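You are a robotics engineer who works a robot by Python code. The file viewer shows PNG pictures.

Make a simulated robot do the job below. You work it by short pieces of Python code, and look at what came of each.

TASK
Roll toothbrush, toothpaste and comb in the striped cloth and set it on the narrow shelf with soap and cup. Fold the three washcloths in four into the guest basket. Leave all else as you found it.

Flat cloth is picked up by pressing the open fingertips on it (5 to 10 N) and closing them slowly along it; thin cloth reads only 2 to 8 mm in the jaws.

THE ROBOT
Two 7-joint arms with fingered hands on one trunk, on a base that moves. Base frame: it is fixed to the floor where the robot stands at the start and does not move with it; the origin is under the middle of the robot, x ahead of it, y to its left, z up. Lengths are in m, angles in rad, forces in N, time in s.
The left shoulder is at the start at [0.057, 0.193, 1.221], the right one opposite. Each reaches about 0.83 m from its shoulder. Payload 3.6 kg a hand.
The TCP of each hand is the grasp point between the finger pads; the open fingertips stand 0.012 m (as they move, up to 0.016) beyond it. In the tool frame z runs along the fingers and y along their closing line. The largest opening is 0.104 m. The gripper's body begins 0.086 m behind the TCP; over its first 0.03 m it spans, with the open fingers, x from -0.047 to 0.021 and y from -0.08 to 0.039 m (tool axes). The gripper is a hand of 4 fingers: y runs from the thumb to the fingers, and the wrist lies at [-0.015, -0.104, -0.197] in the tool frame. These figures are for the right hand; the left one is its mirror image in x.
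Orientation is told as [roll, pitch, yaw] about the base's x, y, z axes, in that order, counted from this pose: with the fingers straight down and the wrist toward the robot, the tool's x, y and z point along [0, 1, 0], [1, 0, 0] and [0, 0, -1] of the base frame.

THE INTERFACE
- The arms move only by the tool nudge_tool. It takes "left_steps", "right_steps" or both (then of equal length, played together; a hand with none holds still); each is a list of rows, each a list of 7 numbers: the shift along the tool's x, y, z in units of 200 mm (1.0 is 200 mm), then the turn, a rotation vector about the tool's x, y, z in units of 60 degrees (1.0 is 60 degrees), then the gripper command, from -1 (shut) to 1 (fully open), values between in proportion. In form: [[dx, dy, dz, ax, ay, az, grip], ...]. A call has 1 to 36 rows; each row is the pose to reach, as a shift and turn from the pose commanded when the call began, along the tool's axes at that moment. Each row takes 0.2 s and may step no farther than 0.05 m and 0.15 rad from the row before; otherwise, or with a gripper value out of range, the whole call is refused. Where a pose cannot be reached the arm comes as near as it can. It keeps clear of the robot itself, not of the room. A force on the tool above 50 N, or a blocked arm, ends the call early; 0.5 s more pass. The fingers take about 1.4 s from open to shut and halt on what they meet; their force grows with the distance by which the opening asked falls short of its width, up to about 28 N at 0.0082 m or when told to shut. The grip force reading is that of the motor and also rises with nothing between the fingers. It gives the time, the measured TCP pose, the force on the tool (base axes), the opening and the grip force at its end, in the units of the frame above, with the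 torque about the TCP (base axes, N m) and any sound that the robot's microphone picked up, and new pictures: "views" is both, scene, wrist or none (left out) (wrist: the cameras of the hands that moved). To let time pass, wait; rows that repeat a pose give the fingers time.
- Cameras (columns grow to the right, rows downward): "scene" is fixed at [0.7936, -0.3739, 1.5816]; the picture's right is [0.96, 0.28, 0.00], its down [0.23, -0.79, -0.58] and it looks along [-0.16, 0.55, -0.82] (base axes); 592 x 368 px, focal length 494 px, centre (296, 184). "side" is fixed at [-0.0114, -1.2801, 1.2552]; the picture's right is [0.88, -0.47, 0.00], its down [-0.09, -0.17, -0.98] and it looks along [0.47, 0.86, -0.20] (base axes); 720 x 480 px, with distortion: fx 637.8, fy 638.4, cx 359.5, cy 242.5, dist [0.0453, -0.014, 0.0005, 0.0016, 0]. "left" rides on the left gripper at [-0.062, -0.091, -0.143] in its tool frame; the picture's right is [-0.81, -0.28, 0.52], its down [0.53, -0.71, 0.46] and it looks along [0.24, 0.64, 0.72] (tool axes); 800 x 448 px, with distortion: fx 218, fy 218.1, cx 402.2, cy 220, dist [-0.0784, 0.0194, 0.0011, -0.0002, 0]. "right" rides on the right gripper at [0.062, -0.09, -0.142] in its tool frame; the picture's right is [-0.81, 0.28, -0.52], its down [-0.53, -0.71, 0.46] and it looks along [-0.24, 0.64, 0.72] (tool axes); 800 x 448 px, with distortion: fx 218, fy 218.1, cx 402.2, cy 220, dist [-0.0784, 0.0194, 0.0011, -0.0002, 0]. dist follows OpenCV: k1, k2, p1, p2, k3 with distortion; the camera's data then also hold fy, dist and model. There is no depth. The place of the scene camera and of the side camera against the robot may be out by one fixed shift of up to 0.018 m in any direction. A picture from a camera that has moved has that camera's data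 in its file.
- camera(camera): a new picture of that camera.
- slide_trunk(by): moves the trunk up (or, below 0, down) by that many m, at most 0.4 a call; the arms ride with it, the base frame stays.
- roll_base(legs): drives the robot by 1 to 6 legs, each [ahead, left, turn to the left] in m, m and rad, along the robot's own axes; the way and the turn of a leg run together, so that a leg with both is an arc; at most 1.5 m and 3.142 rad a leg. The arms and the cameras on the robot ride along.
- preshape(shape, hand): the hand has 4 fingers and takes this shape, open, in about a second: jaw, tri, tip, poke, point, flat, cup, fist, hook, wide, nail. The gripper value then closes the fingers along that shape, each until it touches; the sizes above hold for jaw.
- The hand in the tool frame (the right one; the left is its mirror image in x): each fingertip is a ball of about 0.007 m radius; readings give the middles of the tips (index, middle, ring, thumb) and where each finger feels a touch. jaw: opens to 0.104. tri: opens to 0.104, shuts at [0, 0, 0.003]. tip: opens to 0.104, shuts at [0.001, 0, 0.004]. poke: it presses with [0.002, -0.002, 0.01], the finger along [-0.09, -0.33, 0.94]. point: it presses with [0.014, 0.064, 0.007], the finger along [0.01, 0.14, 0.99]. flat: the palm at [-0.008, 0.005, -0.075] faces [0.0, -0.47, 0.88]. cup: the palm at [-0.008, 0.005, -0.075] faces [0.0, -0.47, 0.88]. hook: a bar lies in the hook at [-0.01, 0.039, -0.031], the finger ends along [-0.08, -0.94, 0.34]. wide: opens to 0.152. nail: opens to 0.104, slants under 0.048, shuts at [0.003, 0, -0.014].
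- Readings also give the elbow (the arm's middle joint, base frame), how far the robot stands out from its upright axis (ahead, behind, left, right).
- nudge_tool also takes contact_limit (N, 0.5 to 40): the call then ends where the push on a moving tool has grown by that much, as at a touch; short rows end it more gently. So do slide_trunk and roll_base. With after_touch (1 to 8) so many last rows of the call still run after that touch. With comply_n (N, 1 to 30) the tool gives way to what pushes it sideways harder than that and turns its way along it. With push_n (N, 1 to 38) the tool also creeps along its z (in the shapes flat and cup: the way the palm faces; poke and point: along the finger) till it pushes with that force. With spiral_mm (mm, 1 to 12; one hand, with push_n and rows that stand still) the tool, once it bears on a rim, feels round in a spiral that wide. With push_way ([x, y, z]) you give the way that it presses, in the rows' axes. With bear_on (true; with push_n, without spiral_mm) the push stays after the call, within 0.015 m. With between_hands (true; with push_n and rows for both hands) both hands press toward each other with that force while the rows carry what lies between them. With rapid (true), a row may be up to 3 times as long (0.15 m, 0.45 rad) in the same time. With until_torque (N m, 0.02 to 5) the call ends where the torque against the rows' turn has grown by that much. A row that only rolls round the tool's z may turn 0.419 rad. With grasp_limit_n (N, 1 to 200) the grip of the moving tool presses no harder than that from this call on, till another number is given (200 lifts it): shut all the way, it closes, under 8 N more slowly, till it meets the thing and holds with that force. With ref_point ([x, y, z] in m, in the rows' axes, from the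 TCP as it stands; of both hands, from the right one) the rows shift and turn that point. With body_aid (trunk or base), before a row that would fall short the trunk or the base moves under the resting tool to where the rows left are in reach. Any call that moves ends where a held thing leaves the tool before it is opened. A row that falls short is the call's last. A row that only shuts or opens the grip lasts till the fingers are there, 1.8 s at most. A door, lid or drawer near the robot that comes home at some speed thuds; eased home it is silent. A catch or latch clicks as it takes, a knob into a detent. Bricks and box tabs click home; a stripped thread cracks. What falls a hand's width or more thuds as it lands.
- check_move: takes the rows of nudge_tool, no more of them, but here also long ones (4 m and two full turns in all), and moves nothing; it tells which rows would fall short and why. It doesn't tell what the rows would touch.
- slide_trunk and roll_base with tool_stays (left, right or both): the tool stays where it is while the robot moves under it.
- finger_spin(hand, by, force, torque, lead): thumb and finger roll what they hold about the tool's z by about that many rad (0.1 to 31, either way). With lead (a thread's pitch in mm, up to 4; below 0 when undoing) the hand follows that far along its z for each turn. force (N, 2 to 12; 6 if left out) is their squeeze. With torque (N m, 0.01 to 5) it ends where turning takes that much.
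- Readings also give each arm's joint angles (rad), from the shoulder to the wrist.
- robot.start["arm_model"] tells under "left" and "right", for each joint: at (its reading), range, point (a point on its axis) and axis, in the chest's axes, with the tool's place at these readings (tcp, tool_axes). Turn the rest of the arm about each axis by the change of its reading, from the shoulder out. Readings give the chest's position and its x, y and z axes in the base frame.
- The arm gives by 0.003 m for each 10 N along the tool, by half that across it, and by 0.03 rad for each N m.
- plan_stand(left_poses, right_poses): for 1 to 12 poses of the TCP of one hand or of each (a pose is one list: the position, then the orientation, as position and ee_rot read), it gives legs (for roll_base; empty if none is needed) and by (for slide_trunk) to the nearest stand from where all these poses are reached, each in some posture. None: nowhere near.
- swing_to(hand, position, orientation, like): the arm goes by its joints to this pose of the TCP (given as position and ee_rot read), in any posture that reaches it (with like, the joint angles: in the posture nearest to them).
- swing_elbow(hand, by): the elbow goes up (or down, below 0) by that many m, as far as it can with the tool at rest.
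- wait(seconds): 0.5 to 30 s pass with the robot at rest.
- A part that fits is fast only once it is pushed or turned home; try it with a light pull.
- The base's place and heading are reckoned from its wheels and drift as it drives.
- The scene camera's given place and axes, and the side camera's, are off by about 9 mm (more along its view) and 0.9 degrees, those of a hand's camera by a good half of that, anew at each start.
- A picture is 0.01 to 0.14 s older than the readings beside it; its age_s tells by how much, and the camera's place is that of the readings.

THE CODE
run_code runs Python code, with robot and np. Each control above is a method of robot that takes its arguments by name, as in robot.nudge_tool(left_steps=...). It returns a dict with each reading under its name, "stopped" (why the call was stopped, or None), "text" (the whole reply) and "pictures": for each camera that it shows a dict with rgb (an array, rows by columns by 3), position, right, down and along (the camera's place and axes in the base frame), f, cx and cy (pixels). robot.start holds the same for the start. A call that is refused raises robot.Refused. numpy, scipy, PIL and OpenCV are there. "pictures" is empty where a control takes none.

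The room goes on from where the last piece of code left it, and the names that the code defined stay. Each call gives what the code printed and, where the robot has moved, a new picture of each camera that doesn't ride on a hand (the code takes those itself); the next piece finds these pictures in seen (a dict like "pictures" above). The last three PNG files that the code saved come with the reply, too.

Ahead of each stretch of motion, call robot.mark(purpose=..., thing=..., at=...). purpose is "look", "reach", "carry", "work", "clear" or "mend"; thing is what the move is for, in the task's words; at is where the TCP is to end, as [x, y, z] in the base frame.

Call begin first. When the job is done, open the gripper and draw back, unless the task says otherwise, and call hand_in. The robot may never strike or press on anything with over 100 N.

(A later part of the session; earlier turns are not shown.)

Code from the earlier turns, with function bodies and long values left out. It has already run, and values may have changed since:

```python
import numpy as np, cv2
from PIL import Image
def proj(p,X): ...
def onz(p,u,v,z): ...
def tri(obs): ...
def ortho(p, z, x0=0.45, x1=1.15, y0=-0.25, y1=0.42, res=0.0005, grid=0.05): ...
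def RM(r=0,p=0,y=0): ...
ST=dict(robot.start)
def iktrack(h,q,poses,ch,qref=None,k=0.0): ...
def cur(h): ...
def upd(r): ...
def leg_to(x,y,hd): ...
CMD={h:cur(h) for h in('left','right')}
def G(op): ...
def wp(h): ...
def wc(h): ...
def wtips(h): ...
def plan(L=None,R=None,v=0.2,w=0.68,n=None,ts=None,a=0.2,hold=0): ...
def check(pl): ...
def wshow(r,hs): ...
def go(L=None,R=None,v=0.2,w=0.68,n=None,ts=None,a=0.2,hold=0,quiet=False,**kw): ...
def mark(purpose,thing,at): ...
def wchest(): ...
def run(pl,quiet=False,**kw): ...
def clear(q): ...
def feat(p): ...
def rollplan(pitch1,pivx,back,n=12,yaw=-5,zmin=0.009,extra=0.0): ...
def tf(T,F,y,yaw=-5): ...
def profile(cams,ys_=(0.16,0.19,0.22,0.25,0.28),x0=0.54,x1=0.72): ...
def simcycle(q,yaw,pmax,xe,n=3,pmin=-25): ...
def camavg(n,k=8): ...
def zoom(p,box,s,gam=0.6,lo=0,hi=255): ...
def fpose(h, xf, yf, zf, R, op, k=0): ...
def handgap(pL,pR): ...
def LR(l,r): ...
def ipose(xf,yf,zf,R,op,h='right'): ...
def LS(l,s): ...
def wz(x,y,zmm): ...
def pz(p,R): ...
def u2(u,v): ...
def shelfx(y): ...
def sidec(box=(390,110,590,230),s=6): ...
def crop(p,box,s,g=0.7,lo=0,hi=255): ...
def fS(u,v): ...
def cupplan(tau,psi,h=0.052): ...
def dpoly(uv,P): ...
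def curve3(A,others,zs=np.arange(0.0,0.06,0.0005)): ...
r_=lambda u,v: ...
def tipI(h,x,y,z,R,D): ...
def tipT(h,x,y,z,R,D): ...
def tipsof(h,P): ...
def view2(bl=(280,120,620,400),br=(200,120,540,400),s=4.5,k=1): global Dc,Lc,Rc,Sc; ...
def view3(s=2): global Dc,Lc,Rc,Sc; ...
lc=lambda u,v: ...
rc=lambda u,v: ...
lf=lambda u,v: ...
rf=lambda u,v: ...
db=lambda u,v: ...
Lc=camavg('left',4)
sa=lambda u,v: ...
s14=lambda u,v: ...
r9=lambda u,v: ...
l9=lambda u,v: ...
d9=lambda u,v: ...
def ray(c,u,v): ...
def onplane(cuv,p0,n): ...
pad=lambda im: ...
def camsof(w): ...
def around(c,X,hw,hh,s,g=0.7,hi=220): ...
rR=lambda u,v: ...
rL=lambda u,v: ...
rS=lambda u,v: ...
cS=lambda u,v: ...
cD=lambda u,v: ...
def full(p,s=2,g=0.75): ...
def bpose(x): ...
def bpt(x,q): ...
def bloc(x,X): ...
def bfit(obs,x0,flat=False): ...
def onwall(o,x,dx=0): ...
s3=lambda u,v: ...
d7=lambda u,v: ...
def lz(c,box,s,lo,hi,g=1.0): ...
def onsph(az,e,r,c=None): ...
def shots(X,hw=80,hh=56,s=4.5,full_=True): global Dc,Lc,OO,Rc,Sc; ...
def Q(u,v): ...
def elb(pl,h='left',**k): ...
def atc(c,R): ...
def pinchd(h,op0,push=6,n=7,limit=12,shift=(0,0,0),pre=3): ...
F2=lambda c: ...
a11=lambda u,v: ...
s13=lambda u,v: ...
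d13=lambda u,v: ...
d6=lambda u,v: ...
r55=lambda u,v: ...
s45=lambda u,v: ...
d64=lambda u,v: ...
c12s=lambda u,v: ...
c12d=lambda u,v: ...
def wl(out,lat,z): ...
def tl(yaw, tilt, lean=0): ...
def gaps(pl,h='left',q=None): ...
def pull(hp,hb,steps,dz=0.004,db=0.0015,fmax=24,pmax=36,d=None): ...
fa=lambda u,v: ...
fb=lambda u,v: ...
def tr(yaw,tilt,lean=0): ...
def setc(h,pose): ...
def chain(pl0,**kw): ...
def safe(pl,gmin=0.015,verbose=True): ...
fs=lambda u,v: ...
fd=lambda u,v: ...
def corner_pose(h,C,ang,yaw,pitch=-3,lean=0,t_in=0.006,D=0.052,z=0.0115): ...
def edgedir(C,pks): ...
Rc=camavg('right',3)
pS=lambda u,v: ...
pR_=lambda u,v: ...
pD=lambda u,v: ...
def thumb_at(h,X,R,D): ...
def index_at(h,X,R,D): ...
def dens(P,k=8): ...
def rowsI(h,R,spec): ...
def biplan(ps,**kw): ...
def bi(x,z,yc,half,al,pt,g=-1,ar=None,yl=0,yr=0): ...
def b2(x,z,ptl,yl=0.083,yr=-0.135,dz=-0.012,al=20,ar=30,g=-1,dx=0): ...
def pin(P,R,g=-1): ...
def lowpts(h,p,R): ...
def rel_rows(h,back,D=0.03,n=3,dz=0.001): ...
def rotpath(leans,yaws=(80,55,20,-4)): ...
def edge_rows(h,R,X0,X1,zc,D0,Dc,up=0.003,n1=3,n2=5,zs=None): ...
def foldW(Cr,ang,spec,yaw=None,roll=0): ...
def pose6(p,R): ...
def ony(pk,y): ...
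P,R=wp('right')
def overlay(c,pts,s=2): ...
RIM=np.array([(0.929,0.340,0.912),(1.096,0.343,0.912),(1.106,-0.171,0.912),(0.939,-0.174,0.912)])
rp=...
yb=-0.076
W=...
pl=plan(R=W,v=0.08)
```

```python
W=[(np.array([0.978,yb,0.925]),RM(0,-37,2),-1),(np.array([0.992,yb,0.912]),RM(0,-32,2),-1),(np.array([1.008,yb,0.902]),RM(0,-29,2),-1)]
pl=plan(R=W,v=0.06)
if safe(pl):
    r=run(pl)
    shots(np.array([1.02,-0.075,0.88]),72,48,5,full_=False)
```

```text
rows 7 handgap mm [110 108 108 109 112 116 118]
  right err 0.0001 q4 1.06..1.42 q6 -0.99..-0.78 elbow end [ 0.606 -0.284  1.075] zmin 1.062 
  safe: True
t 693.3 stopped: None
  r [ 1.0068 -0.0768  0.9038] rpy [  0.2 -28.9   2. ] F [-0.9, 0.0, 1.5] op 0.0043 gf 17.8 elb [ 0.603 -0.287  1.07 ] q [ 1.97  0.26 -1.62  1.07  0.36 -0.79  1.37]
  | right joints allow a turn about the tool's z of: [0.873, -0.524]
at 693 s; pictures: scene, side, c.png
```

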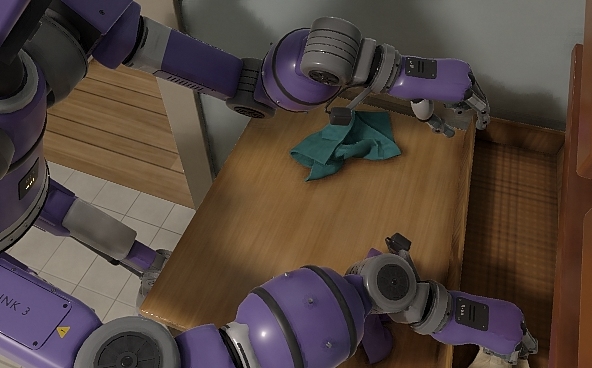

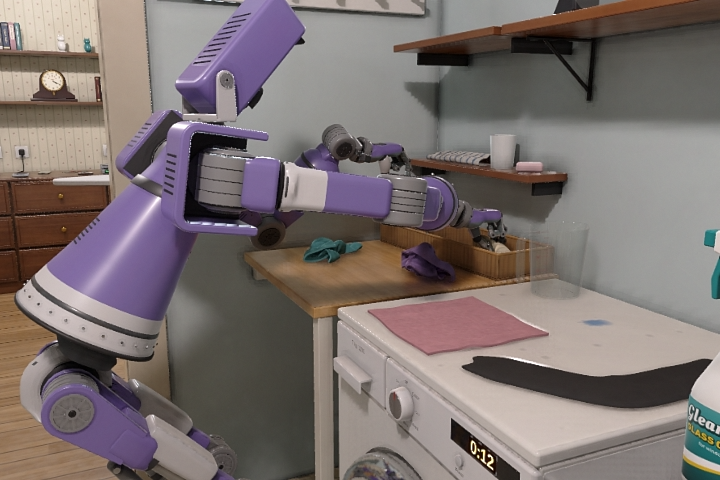

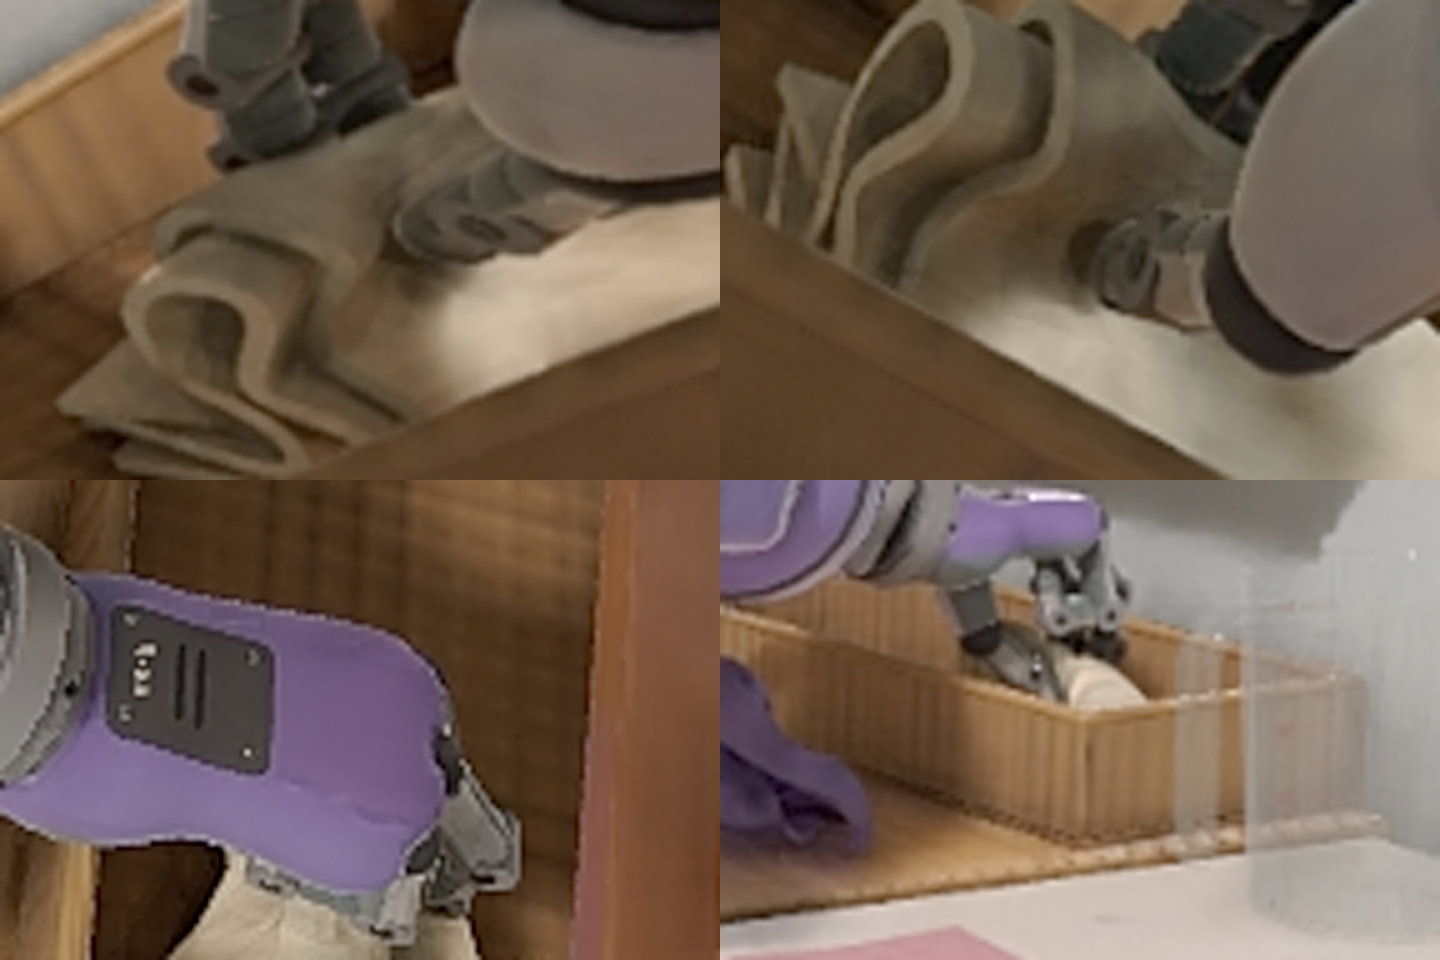

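```python
P,R=wp('right')
for nm,pk in [('thumb knuckle low',Q(972,652)),('thenar',Q(950,615)),('thenar2',Q(940,590)),('palm',Q(900,583)),('wrist',Q(850,580))]:
    X=ony(pk,-0.08); print(nm,X.round(3),(X-P).round(3),(R.T@(X-P)).round(3))
print('left corners',onz(*Q(60,405),0.865).round(3),onz(*Q(120,462),0.857).round(3))
Image.fromarray(full(Lc,2,0.8)).save('a.png'); Image.fromarray(full(Rc,2,0.7)).save('b.png')
for pt in (-20,-25,-30):
    for yw in (2,12):
        pl=plan(R=[(np.array([1.0,yb,0.93]),RM(0,pt,yw),-1),(np.array([1.05,yb,0.878]),RM(0,pt,yw),-1)]); o=iktrack('right',ST['right_joint angles'],[(p,R) for p,R,g in pl['right']],wchest(),None,0.0); print(pt,yw,o[-1][0].round(2),'%.4f'%o[-1][1])
```

```text
thumb knuckle low [ 0.946 -0.08   0.924] [-0.061 -0.003  0.02 ] [-0.001 -0.044 -0.047]
thenar [ 0.932 -0.08   0.943] [-0.075 -0.003  0.039] [-0.    -0.046 -0.07 ]
thenar2 [ 0.926 -0.08   0.955] [-0.081 -0.003  0.052] [-0.    -0.046 -0.084]
palm [ 0.902 -0.08   0.961] [-0.105 -0.003  0.057] [ 0.001 -0.064 -0.101]
wrist [ 0.873 -0.08   0.965] [-0.134 -0.003  0.061] [ 0.002 -0.087 -0.118]
left corners [ 1.036 -0.012  0.865] [ 1.017 -0.012  0.857]
-20 2 [ 1.98 -0.12 -1.91  0.22  1.29 -0.47  0.69] 0.0520
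-20 12 [ 1.97 -0.06 -1.74  0.24  1.5  -0.41  0.23] 0.0283
-25 2 [ 1.94 -0.02 -1.62  0.43  0.68 -0.51  1.  ] 0.0001
-25 12 [ 1.96  0.04 -1.69  0.44  1.07 -0.35  0.62] 0.0001
-30 2 [ 1.92  0.06 -1.63  0.59  0.4  -0.53  1.28] 0.0000
-30 12 [ 1.95  0.11 -1.71  0.6   0.63 -0.32  1.07] 0.0000
at 693 s; pictures: a.png, b.png
```

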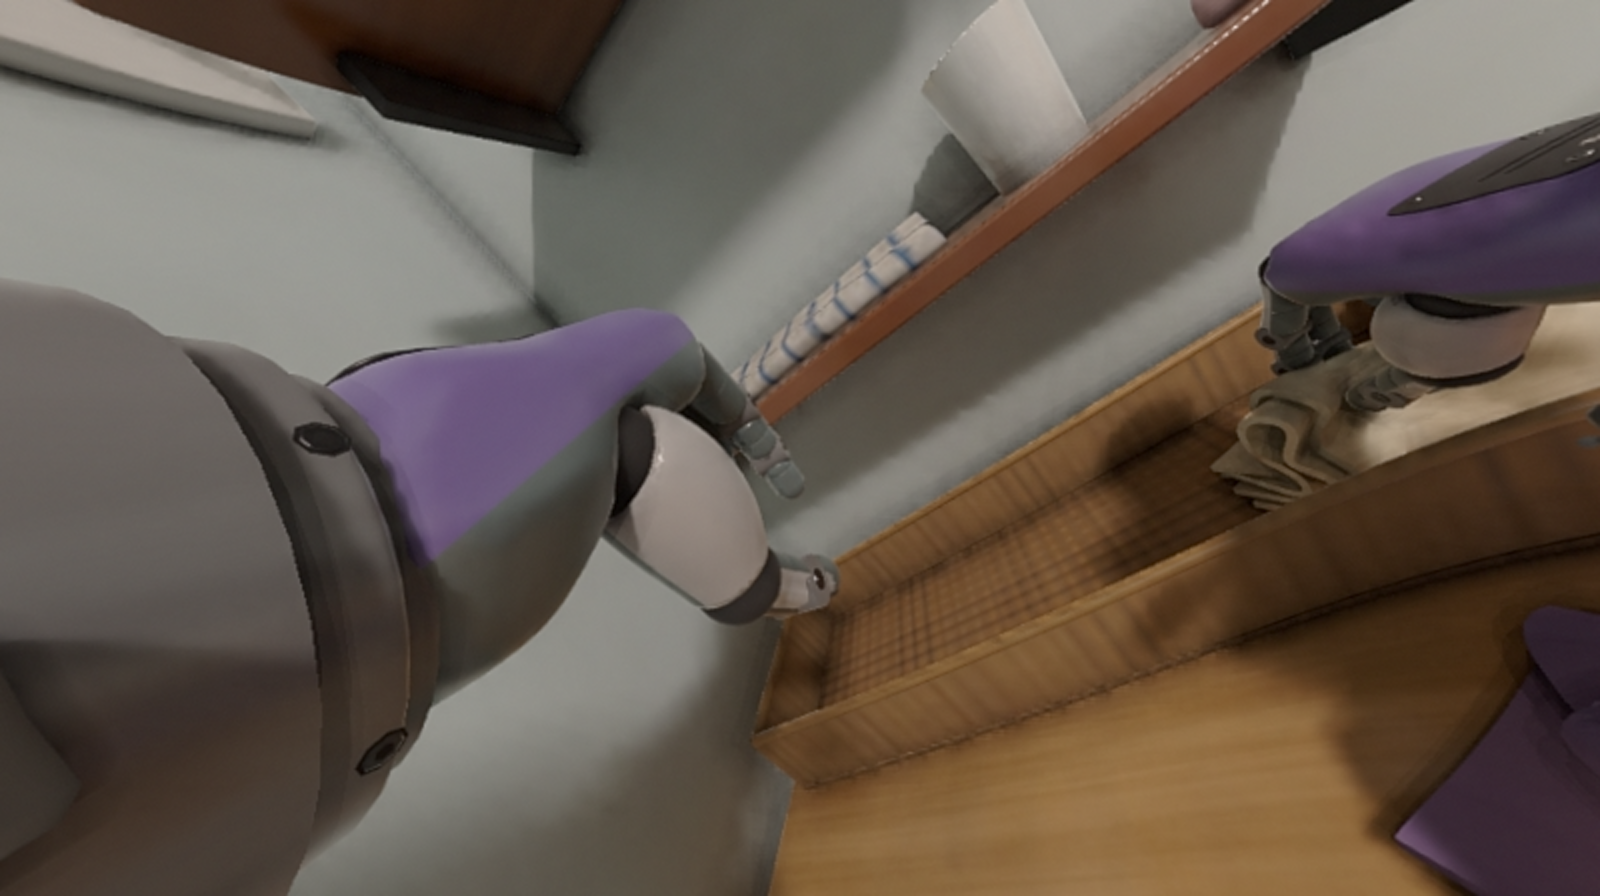

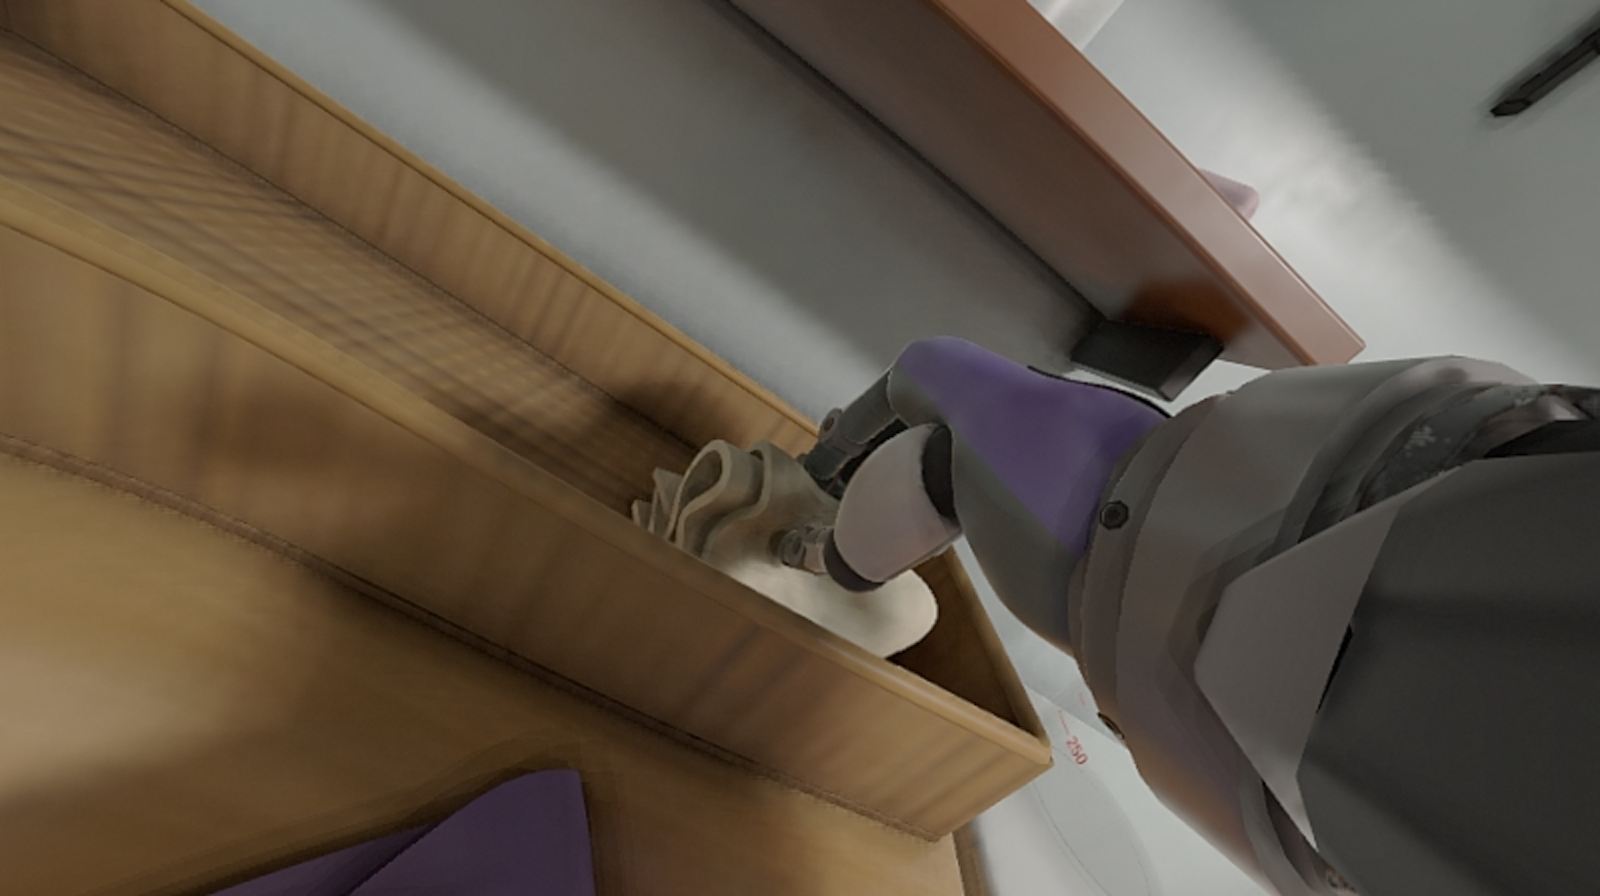

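```python
RQ=RM(0,-26,2)
pl0=plan(R=[(np.array([0.992,yb,0.910]),RM(0,-27,2),-1),(np.array([0.978,yb,0.921]),RQ,-1)],v=0.07)
p,R,_=pl0['right'][-1]; T=p+R@np.array([0,-0.011,0.003])
rows=[thumb_at('right',T+[dx,0,dz],RM(0,pt,2),D) for dx,dz,pt,D in [(0,0,-26,0.03),(-0.002,0.001,-25,0.042),(-0.008,0.007,-23,0.05),(-0.016,0.018,-20,0.052),(-0.022,0.032,-17,0.05),(-0.024,0.044,-15,0.045),(-0.024,0.048,-14,0.04)]]
pl={'right':pl0['right']+rows}
print(rows[-1][0])
if safe(pl) and check(pl):
    mark('clear','folded cream washcloth',rows[-1][0])
    r=run(pl)
    shots(np.array([0.99,-0.075,0.88]),72,48,5,full_=False)
```

```text
[ 0.96410237 -0.07564722  0.96923086]
rows 11 handgap mm [114 108 102  99 100  99  97  89  80  76  75]
  right err 0.0002 q4 1.10..1.25 q6 -1.03..-0.81 elbow end [ 0.607 -0.296  1.129] zmin 1.074 
  safe: True
check 11 rows: every row is in reach
t 695.9 stopped: None
  r [ 0.9624 -0.0766  0.9714] rpy [  0.3 -13.9   2. ] F [0.9, -0.3, 0.3] op 0.0258 gf 0.0 elb [ 0.607 -0.298  1.132] q [ 2.17  0.3  -1.6   1.17  0.88 -1.03  1.04]
  | right joints allow a turn about the tool's z of: [1.047, -1.222]
at 696 s; pictures: scene, side, c.png
```

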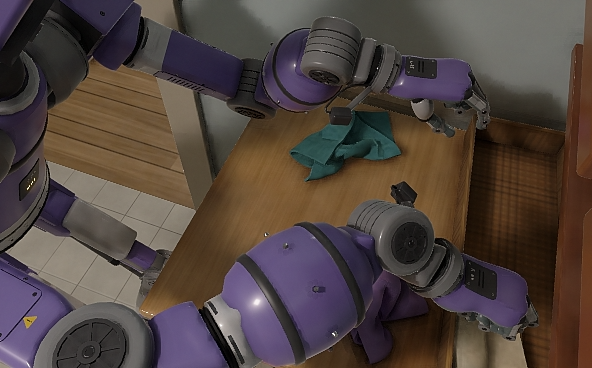

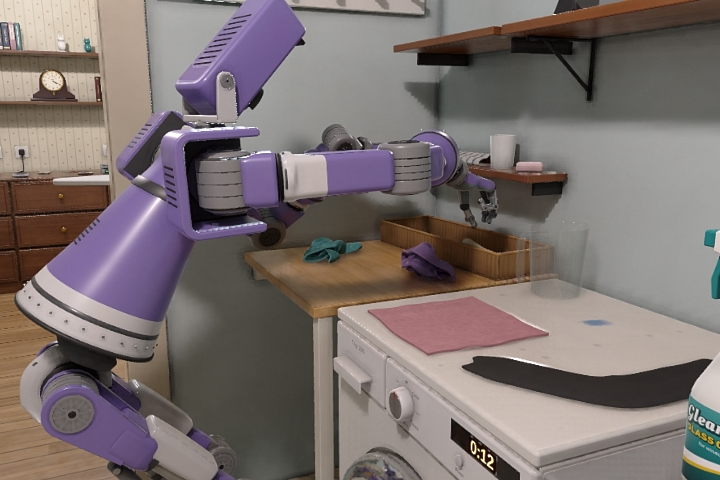

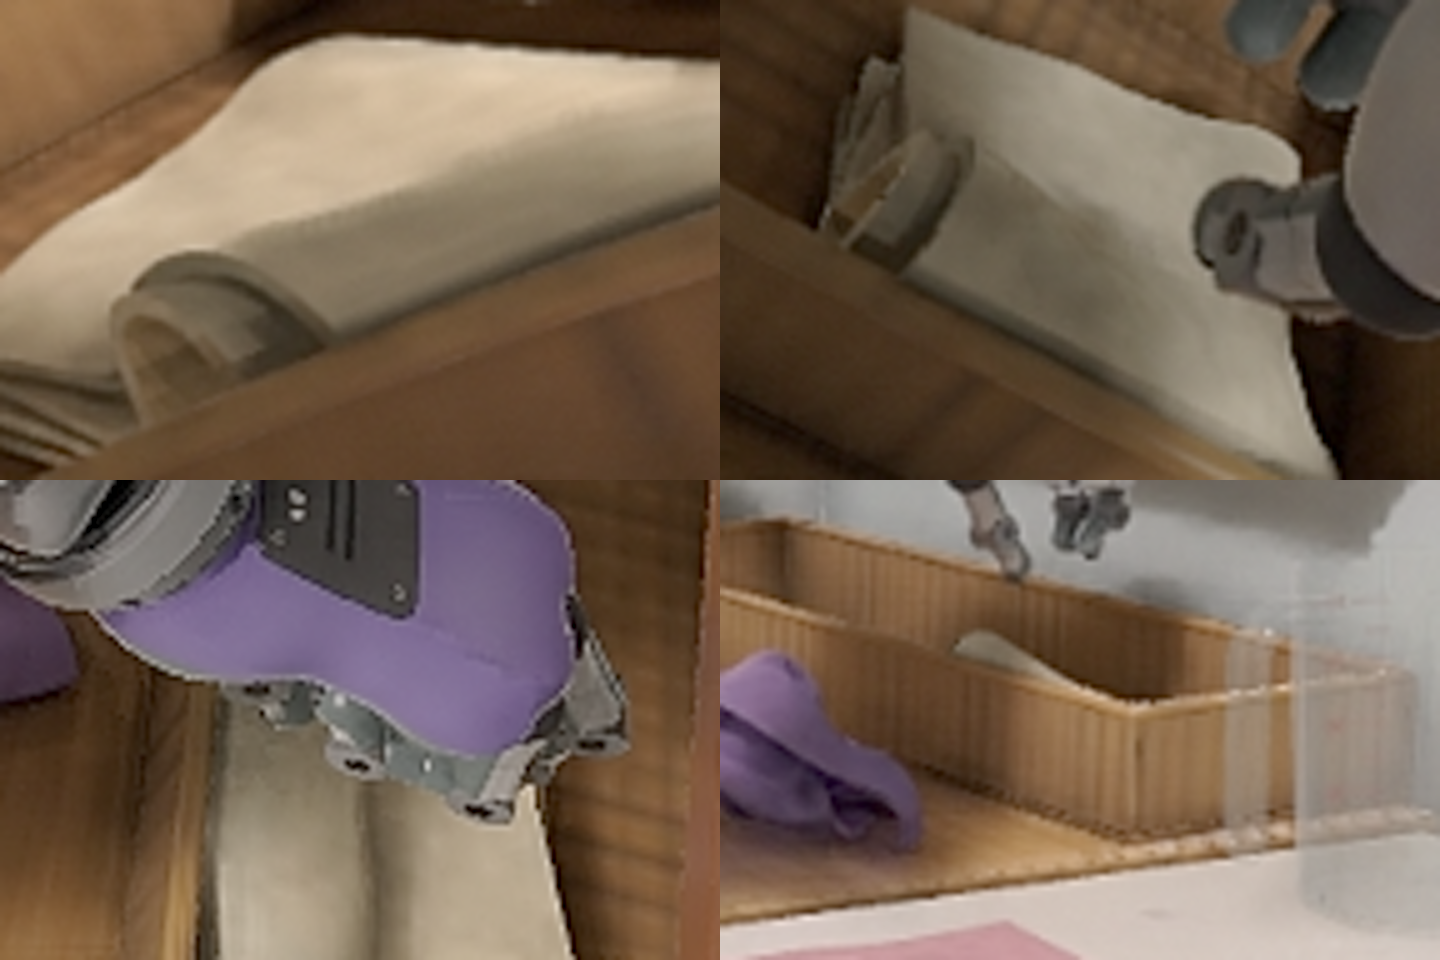

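```python
print(onz(*Q(910,8),0.874).round(3),onz(*Q(1290,150),0.888).round(3),onz(*Q(875,58),0.86).round(3))
print(tri([Q(1285,140),Q(325,38)]))
Image.fromarray(np.hstack([ortho(c,0.874,0.92,1.12,-0.19,0.05,0.0004) for c in (Lc,Rc)])).save('a.png')
RB=RM(0,-11,4)
W=[(np.array([0.992,-0.062,0.945]),RM(0,-12,4),G(0.008)),(np.array([1.001,-0.060,0.895]),RB,-1)]
pl=plan(R=W,v=0.1)
pl2=chain(pl,R=[(np.array([1.002,-0.060,0.880]),RB,-1),(np.array([1.048,-0.062,0.880]),RM(0,-26,4),-1)])
safe(pl2); check(pl2)
```

```text
[ 1.031 -0.01   0.874] [ 1.047 -0.119  0.888] [ 1.023 -0.009  0.86 ]
(array([ 1.04791488, -0.11800292,  0.88676104]), [2.0, 2.0])
rows 11 handgap mm [ 76  84  94 102 106 110 111 115 118 128 138]
  right err 0.0001 q4 0.48..1.13 q6 -1.01..-0.50 elbow end [ 0.608 -0.201  1.066] zmin 1.066 
  safe: True
check 11 rows: every row is in reach
at 696 s; pictures: scene, side, a.png
```

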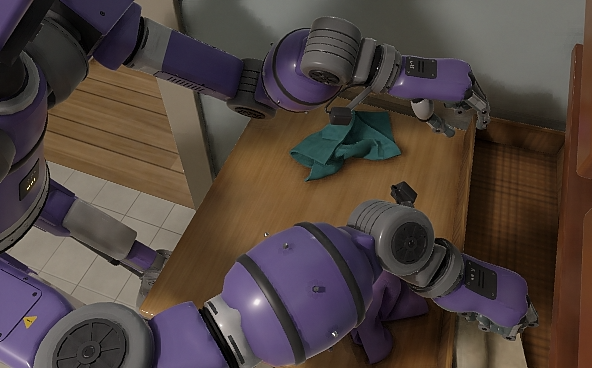

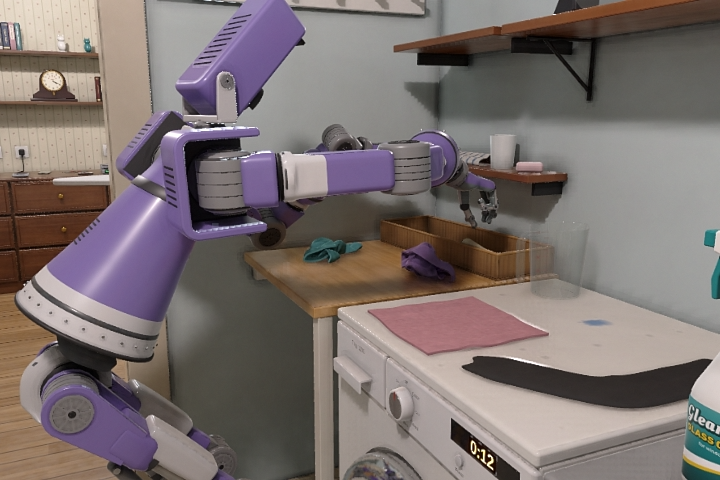

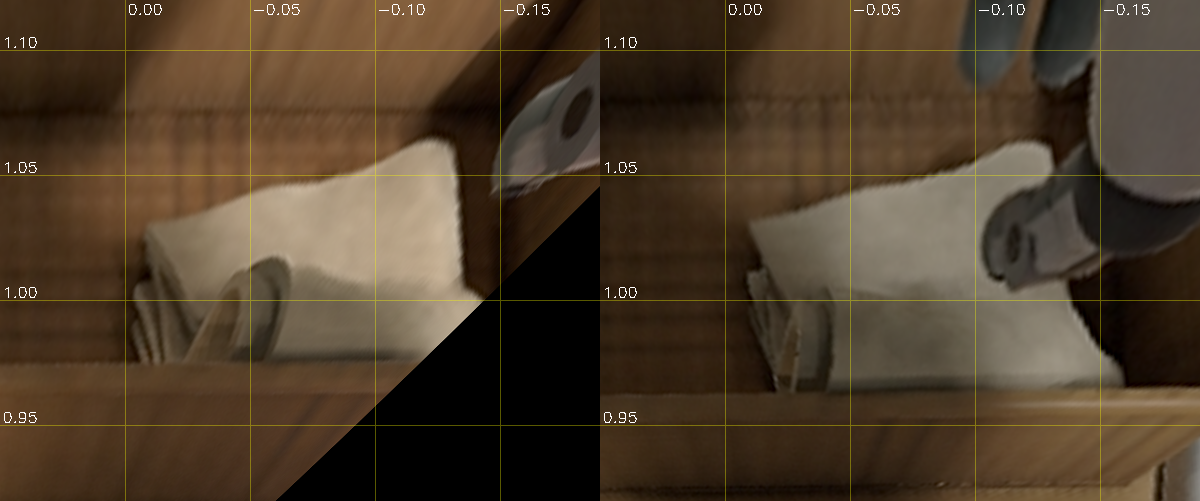

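```python
mark('work','folded cream washcloth: slide it flat in the basket',np.array([1.048,-0.062,0.88]))
W=[(np.array([0.994,-0.064,0.945]),RM(0,-12,4),G(0.008)),(np.array([1.004,-0.061,0.893]),RB,-1)]
r=go(R=W,v=0.1,quiet=True,grasp_limit_n=8)
r=go(R=[(np.array([1.004,-0.061,0.874]),RB,-1)],n=6,a=0,contact_limit=3); print(wtips('right').round(4))
z=wp('right')[0][2]-0.001
if 0.872<z<0.888:
    pl=plan(R=[(np.array([1.026,-0.063,z]),RM(0,-18,1),-1),(np.array([1.050,-0.066,z+0.0005]),RM(0,-26,-1),-1)],v=0.05)
    if safe(pl) and check(pl): r=run(pl)
shots(np.array([1.02,-0.075,0.88]),72,48,5,full_=False)
```

```text
t 699.6 stopped: stopped in row 6 (right hand): the force on the tool changed by as much as was asked; the commanded pose now lies on the row's line, as far along as the tool got
  r [ 1.0033 -0.0606  0.881 ] rpy [ -0.2 -11.1   4.1] F [-0.2, 1.1, 2.1] op 0.0001 gf 8.4 elb [ 0.612 -0.222  1.086] q [ 2.    0.06 -1.56  0.65  0.94 -0.8   0.77]
  | right joints allow a turn about the tool's z of: [0.349, -0.349]
  | stopped in row 6 (right hand): the force on the tool changed by as much as was asked; the commanded pose now lies on the row's line, as far along as the tool got
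[[ 1.0029 -0.0529  0.8785]
 [ 1.0036 -0.069   0.8765]
 [ 0.9881 -0.0873  0.9453]
 [ 0.9992 -0.0616  0.8761]]
rows 6 handgap mm [117 119 121 124 128 130]
  right err 0.0000 q4 0.39..0.64 q6 -0.78..-0.55 elbow end [ 0.604 -0.182  1.064] zmin 1.064 
  safe: True
check 6 rows: every row is in reach
t 701.1 stopped: None
  r [ 1.049  -0.0672  0.8829] rpy [  0.2 -25.8  -1.1] F [-1.2, 0.1, 3.3] op 0.0001 gf 8.2 elb [ 0.604 -0.188  1.066] q [ 1.95 -0.04 -1.63  0.44  0.6  -0.57  1.13]
  | right joints allow a turn about the tool's z of: [0.175, -0.175]
at 701 s; pictures: scene, side, c.png
```

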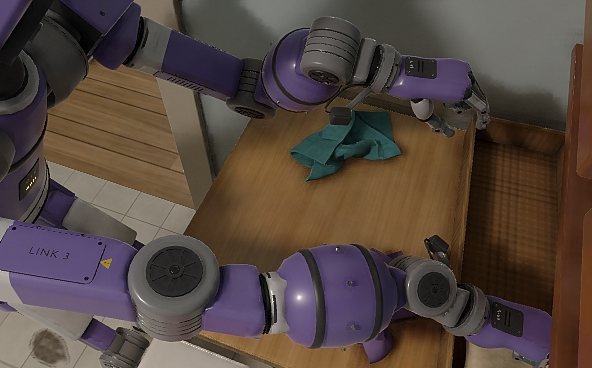

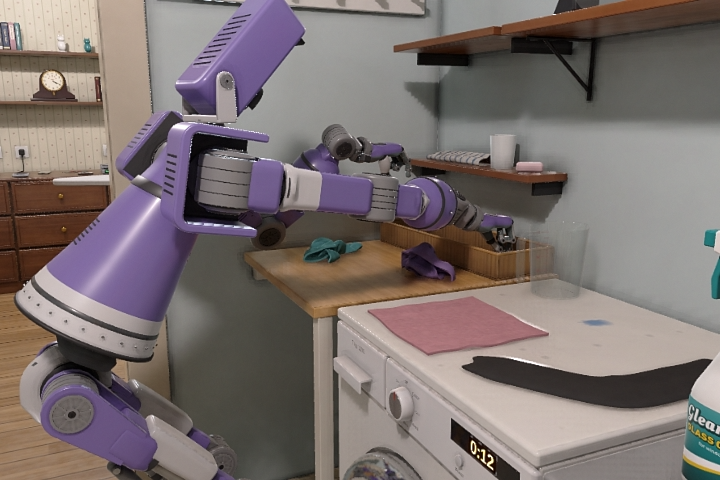

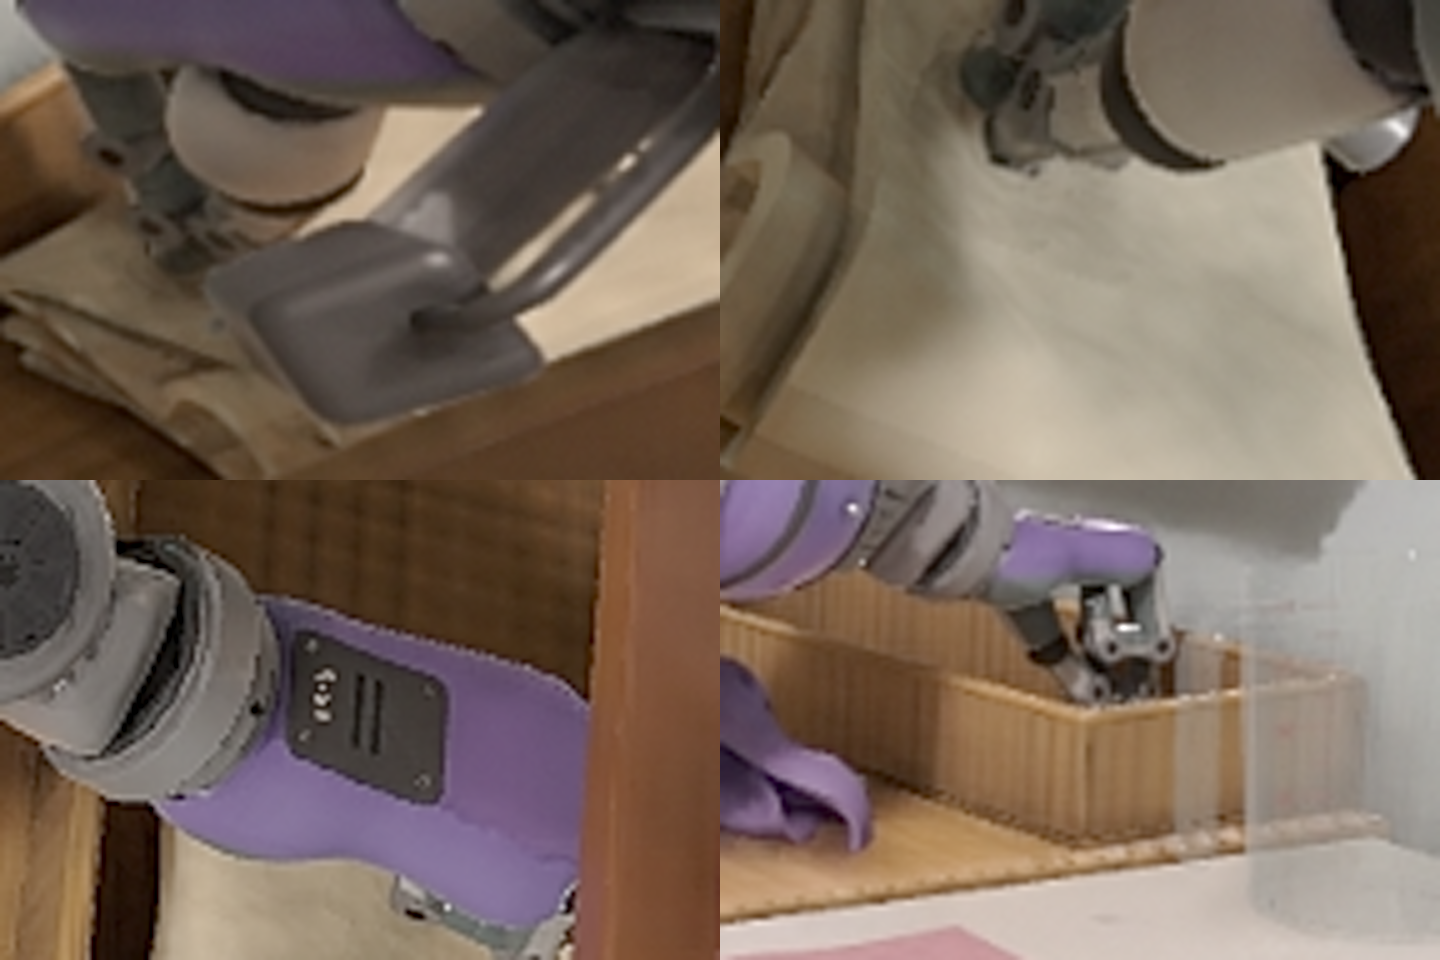

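```python
p,R=wc('right')
W=[(p+[-0.006,0,0.028],RM(0,-26,0),-1),(np.array([0.985,-0.075,0.955]),RM(0,-24,2),G(0.02)),(np.array([0.90,-0.09,0.995]),RM(0,-18,6),G(0.04))]
pl=plan(R=W,v=0.15)
if safe(pl) and check(pl):
    mark('clear','folded cream washcloth',W[-1][0])
    r=run(pl)
    shots(np.array([0.85,-0.05,0.87]),90,60,4)
    Image.fromarray(np.hstack([ortho(c,0.874,0.92,1.12,-0.19,0.05,0.0004) for c in (Lc,Rc)])).save('a.png')
```

```text
rows 10 handgap mm [128 122 113 102  94  79  65  57  55  56]
  right err 0.0002 q4 0.42..1.61 q6 -1.12..-0.56 elbow end [ 0.584 -0.364  1.142] zmin 1.066 
  safe: True
check 10 rows: every row is in reach
t 703.6 stopped: None
  r [ 0.8995 -0.0908  0.9945] rpy [  0.  -17.9   5.8] F [0.6, 0.1, -0.2] op 0.0359 gf 0.1 elb [ 0.582 -0.366  1.142] q [ 2.2   0.53 -1.59  1.62  0.78 -1.12  1.2 ]
  | right joints allow a turn about the tool's z of: [1.745, -1.745]
at 704 s; pictures: scene, side, c.png, b.png, a.png
```

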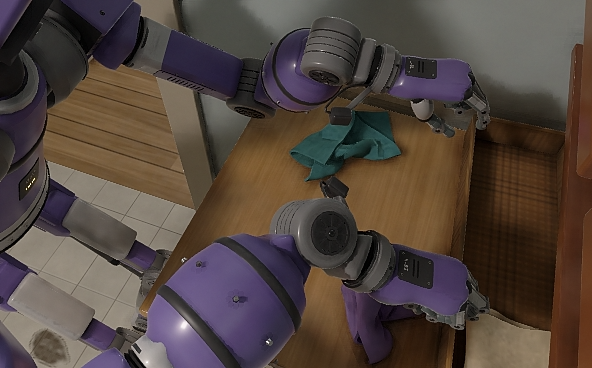

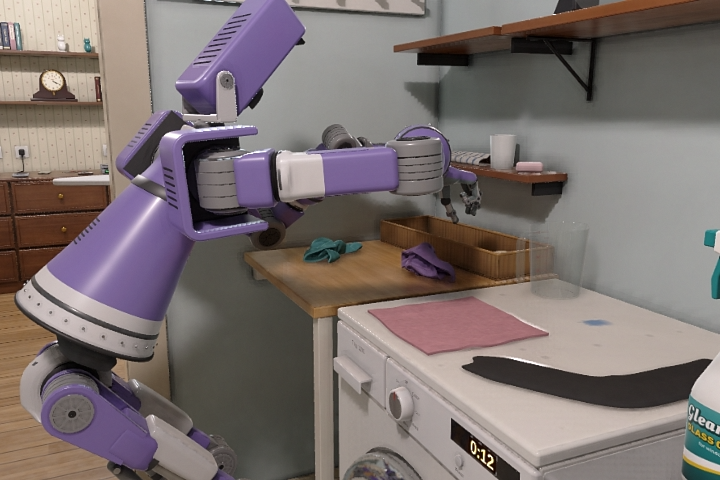

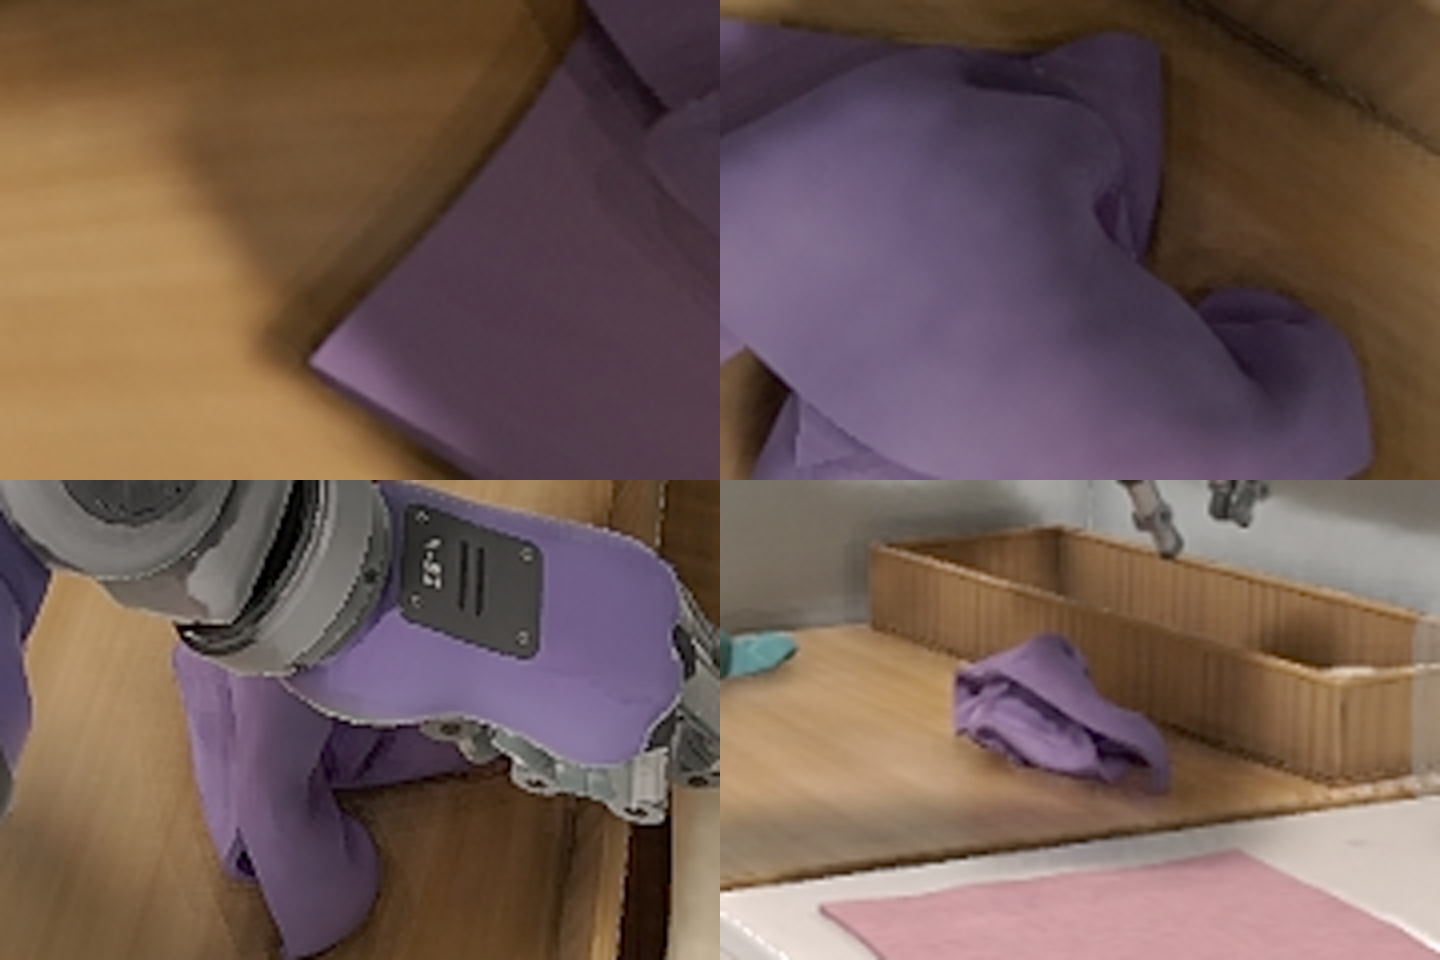

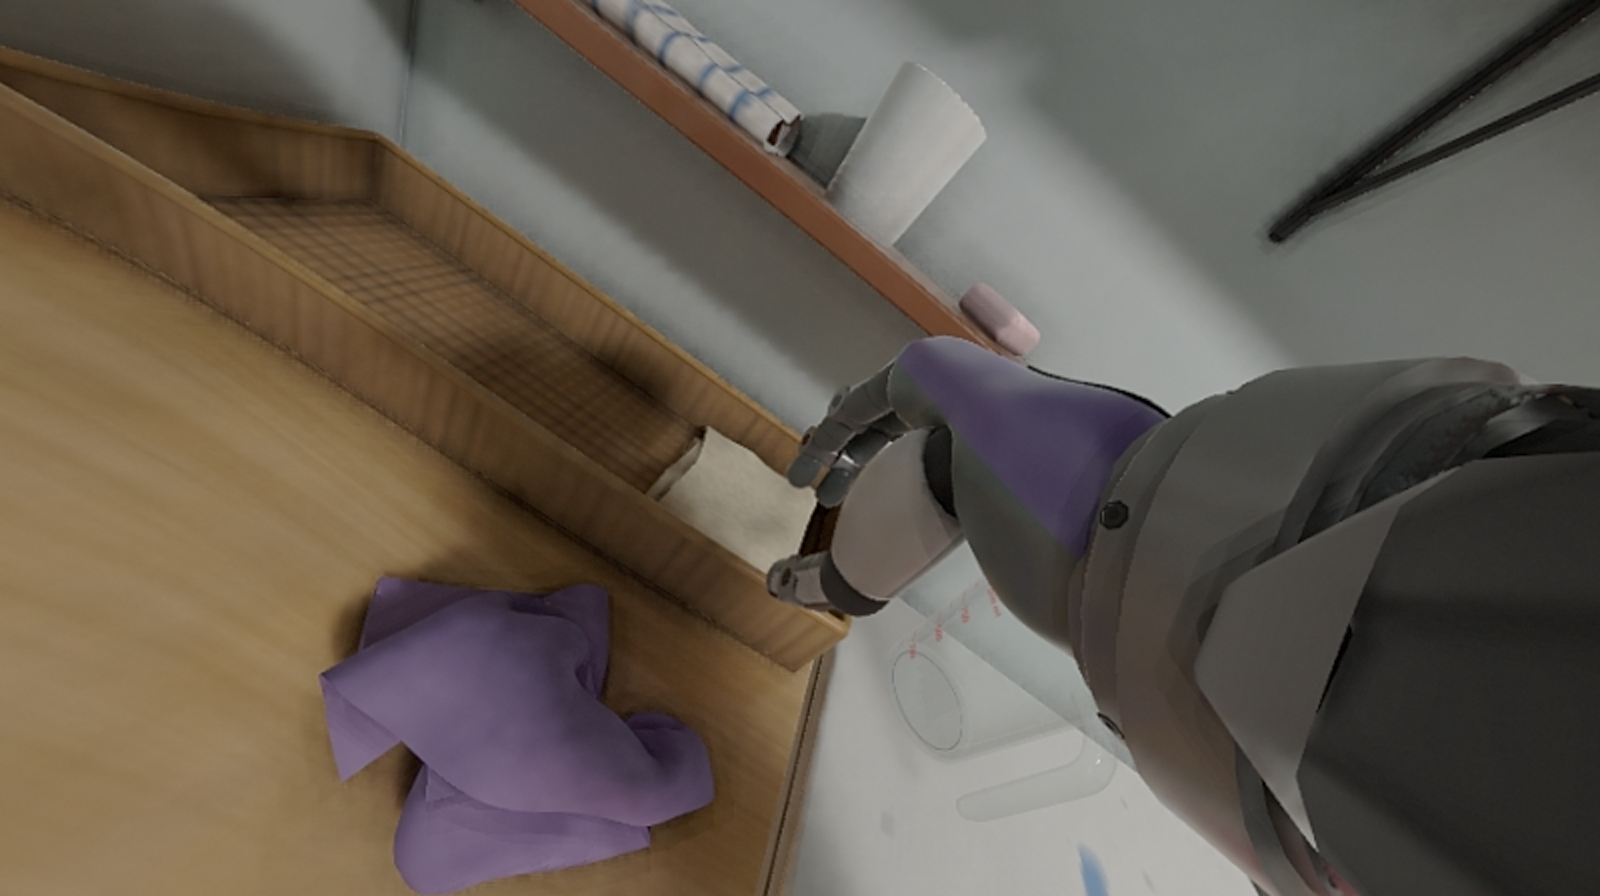

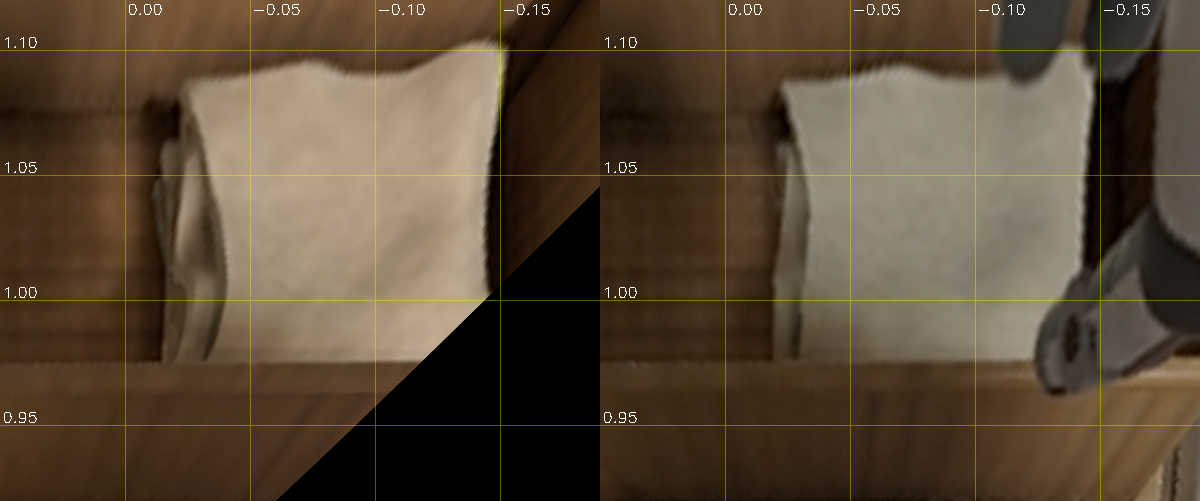

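```python
mark('reach','purple washcloth',np.array([0.83,-0.125,0.87]))
r=upd(robot.roll_base(legs=[leg_to(0.10,-0.045,0)]))
r=upd(robot.slide_trunk(by=0.10,tool_stays='both')); wshow(r,['left','right'])
for h in ('left','right'): CMD[h]=cur(h)
print(ST['robot x, y, heading'],wchest()[0])
shots(np.array([0.84,-0.05,0.87]),90,60,4,full_=False)
Image.fromarray(np.hstack([ortho(c,0.865,0.75,0.95,-0.17,0.08,0.00035) for c in (Lc,Rc)])).save('a.png')
```

```text
t 707.5 stopped: None
  l [0.7757 0.16   1.0519] rpy [  6.2 -34.8   4.3] F [0.9, -0.2, -1.0] op 0.0305 gf 0.0 elb [0.359 0.256 1.005] q [ 1.05  0.38 -0.41  1.78 -0.09 -1.17  0.54]
  r [ 0.7847 -0.0932  0.9927] rpy [  0.1 -17.7   5.6] F [-0.1, -0.5, 0.8] op 0.04 gf 0.0 elb [ 0.453 -0.35   1.199] q [ 1.91  0.47 -1.71  1.48  0.6  -0.94  1.31]
[0.105, -0.0436, 0.001] [ 0.14289456 -0.04230902  1.2296    ]
at 708 s; pictures: scene, side, c.png, a.png
```

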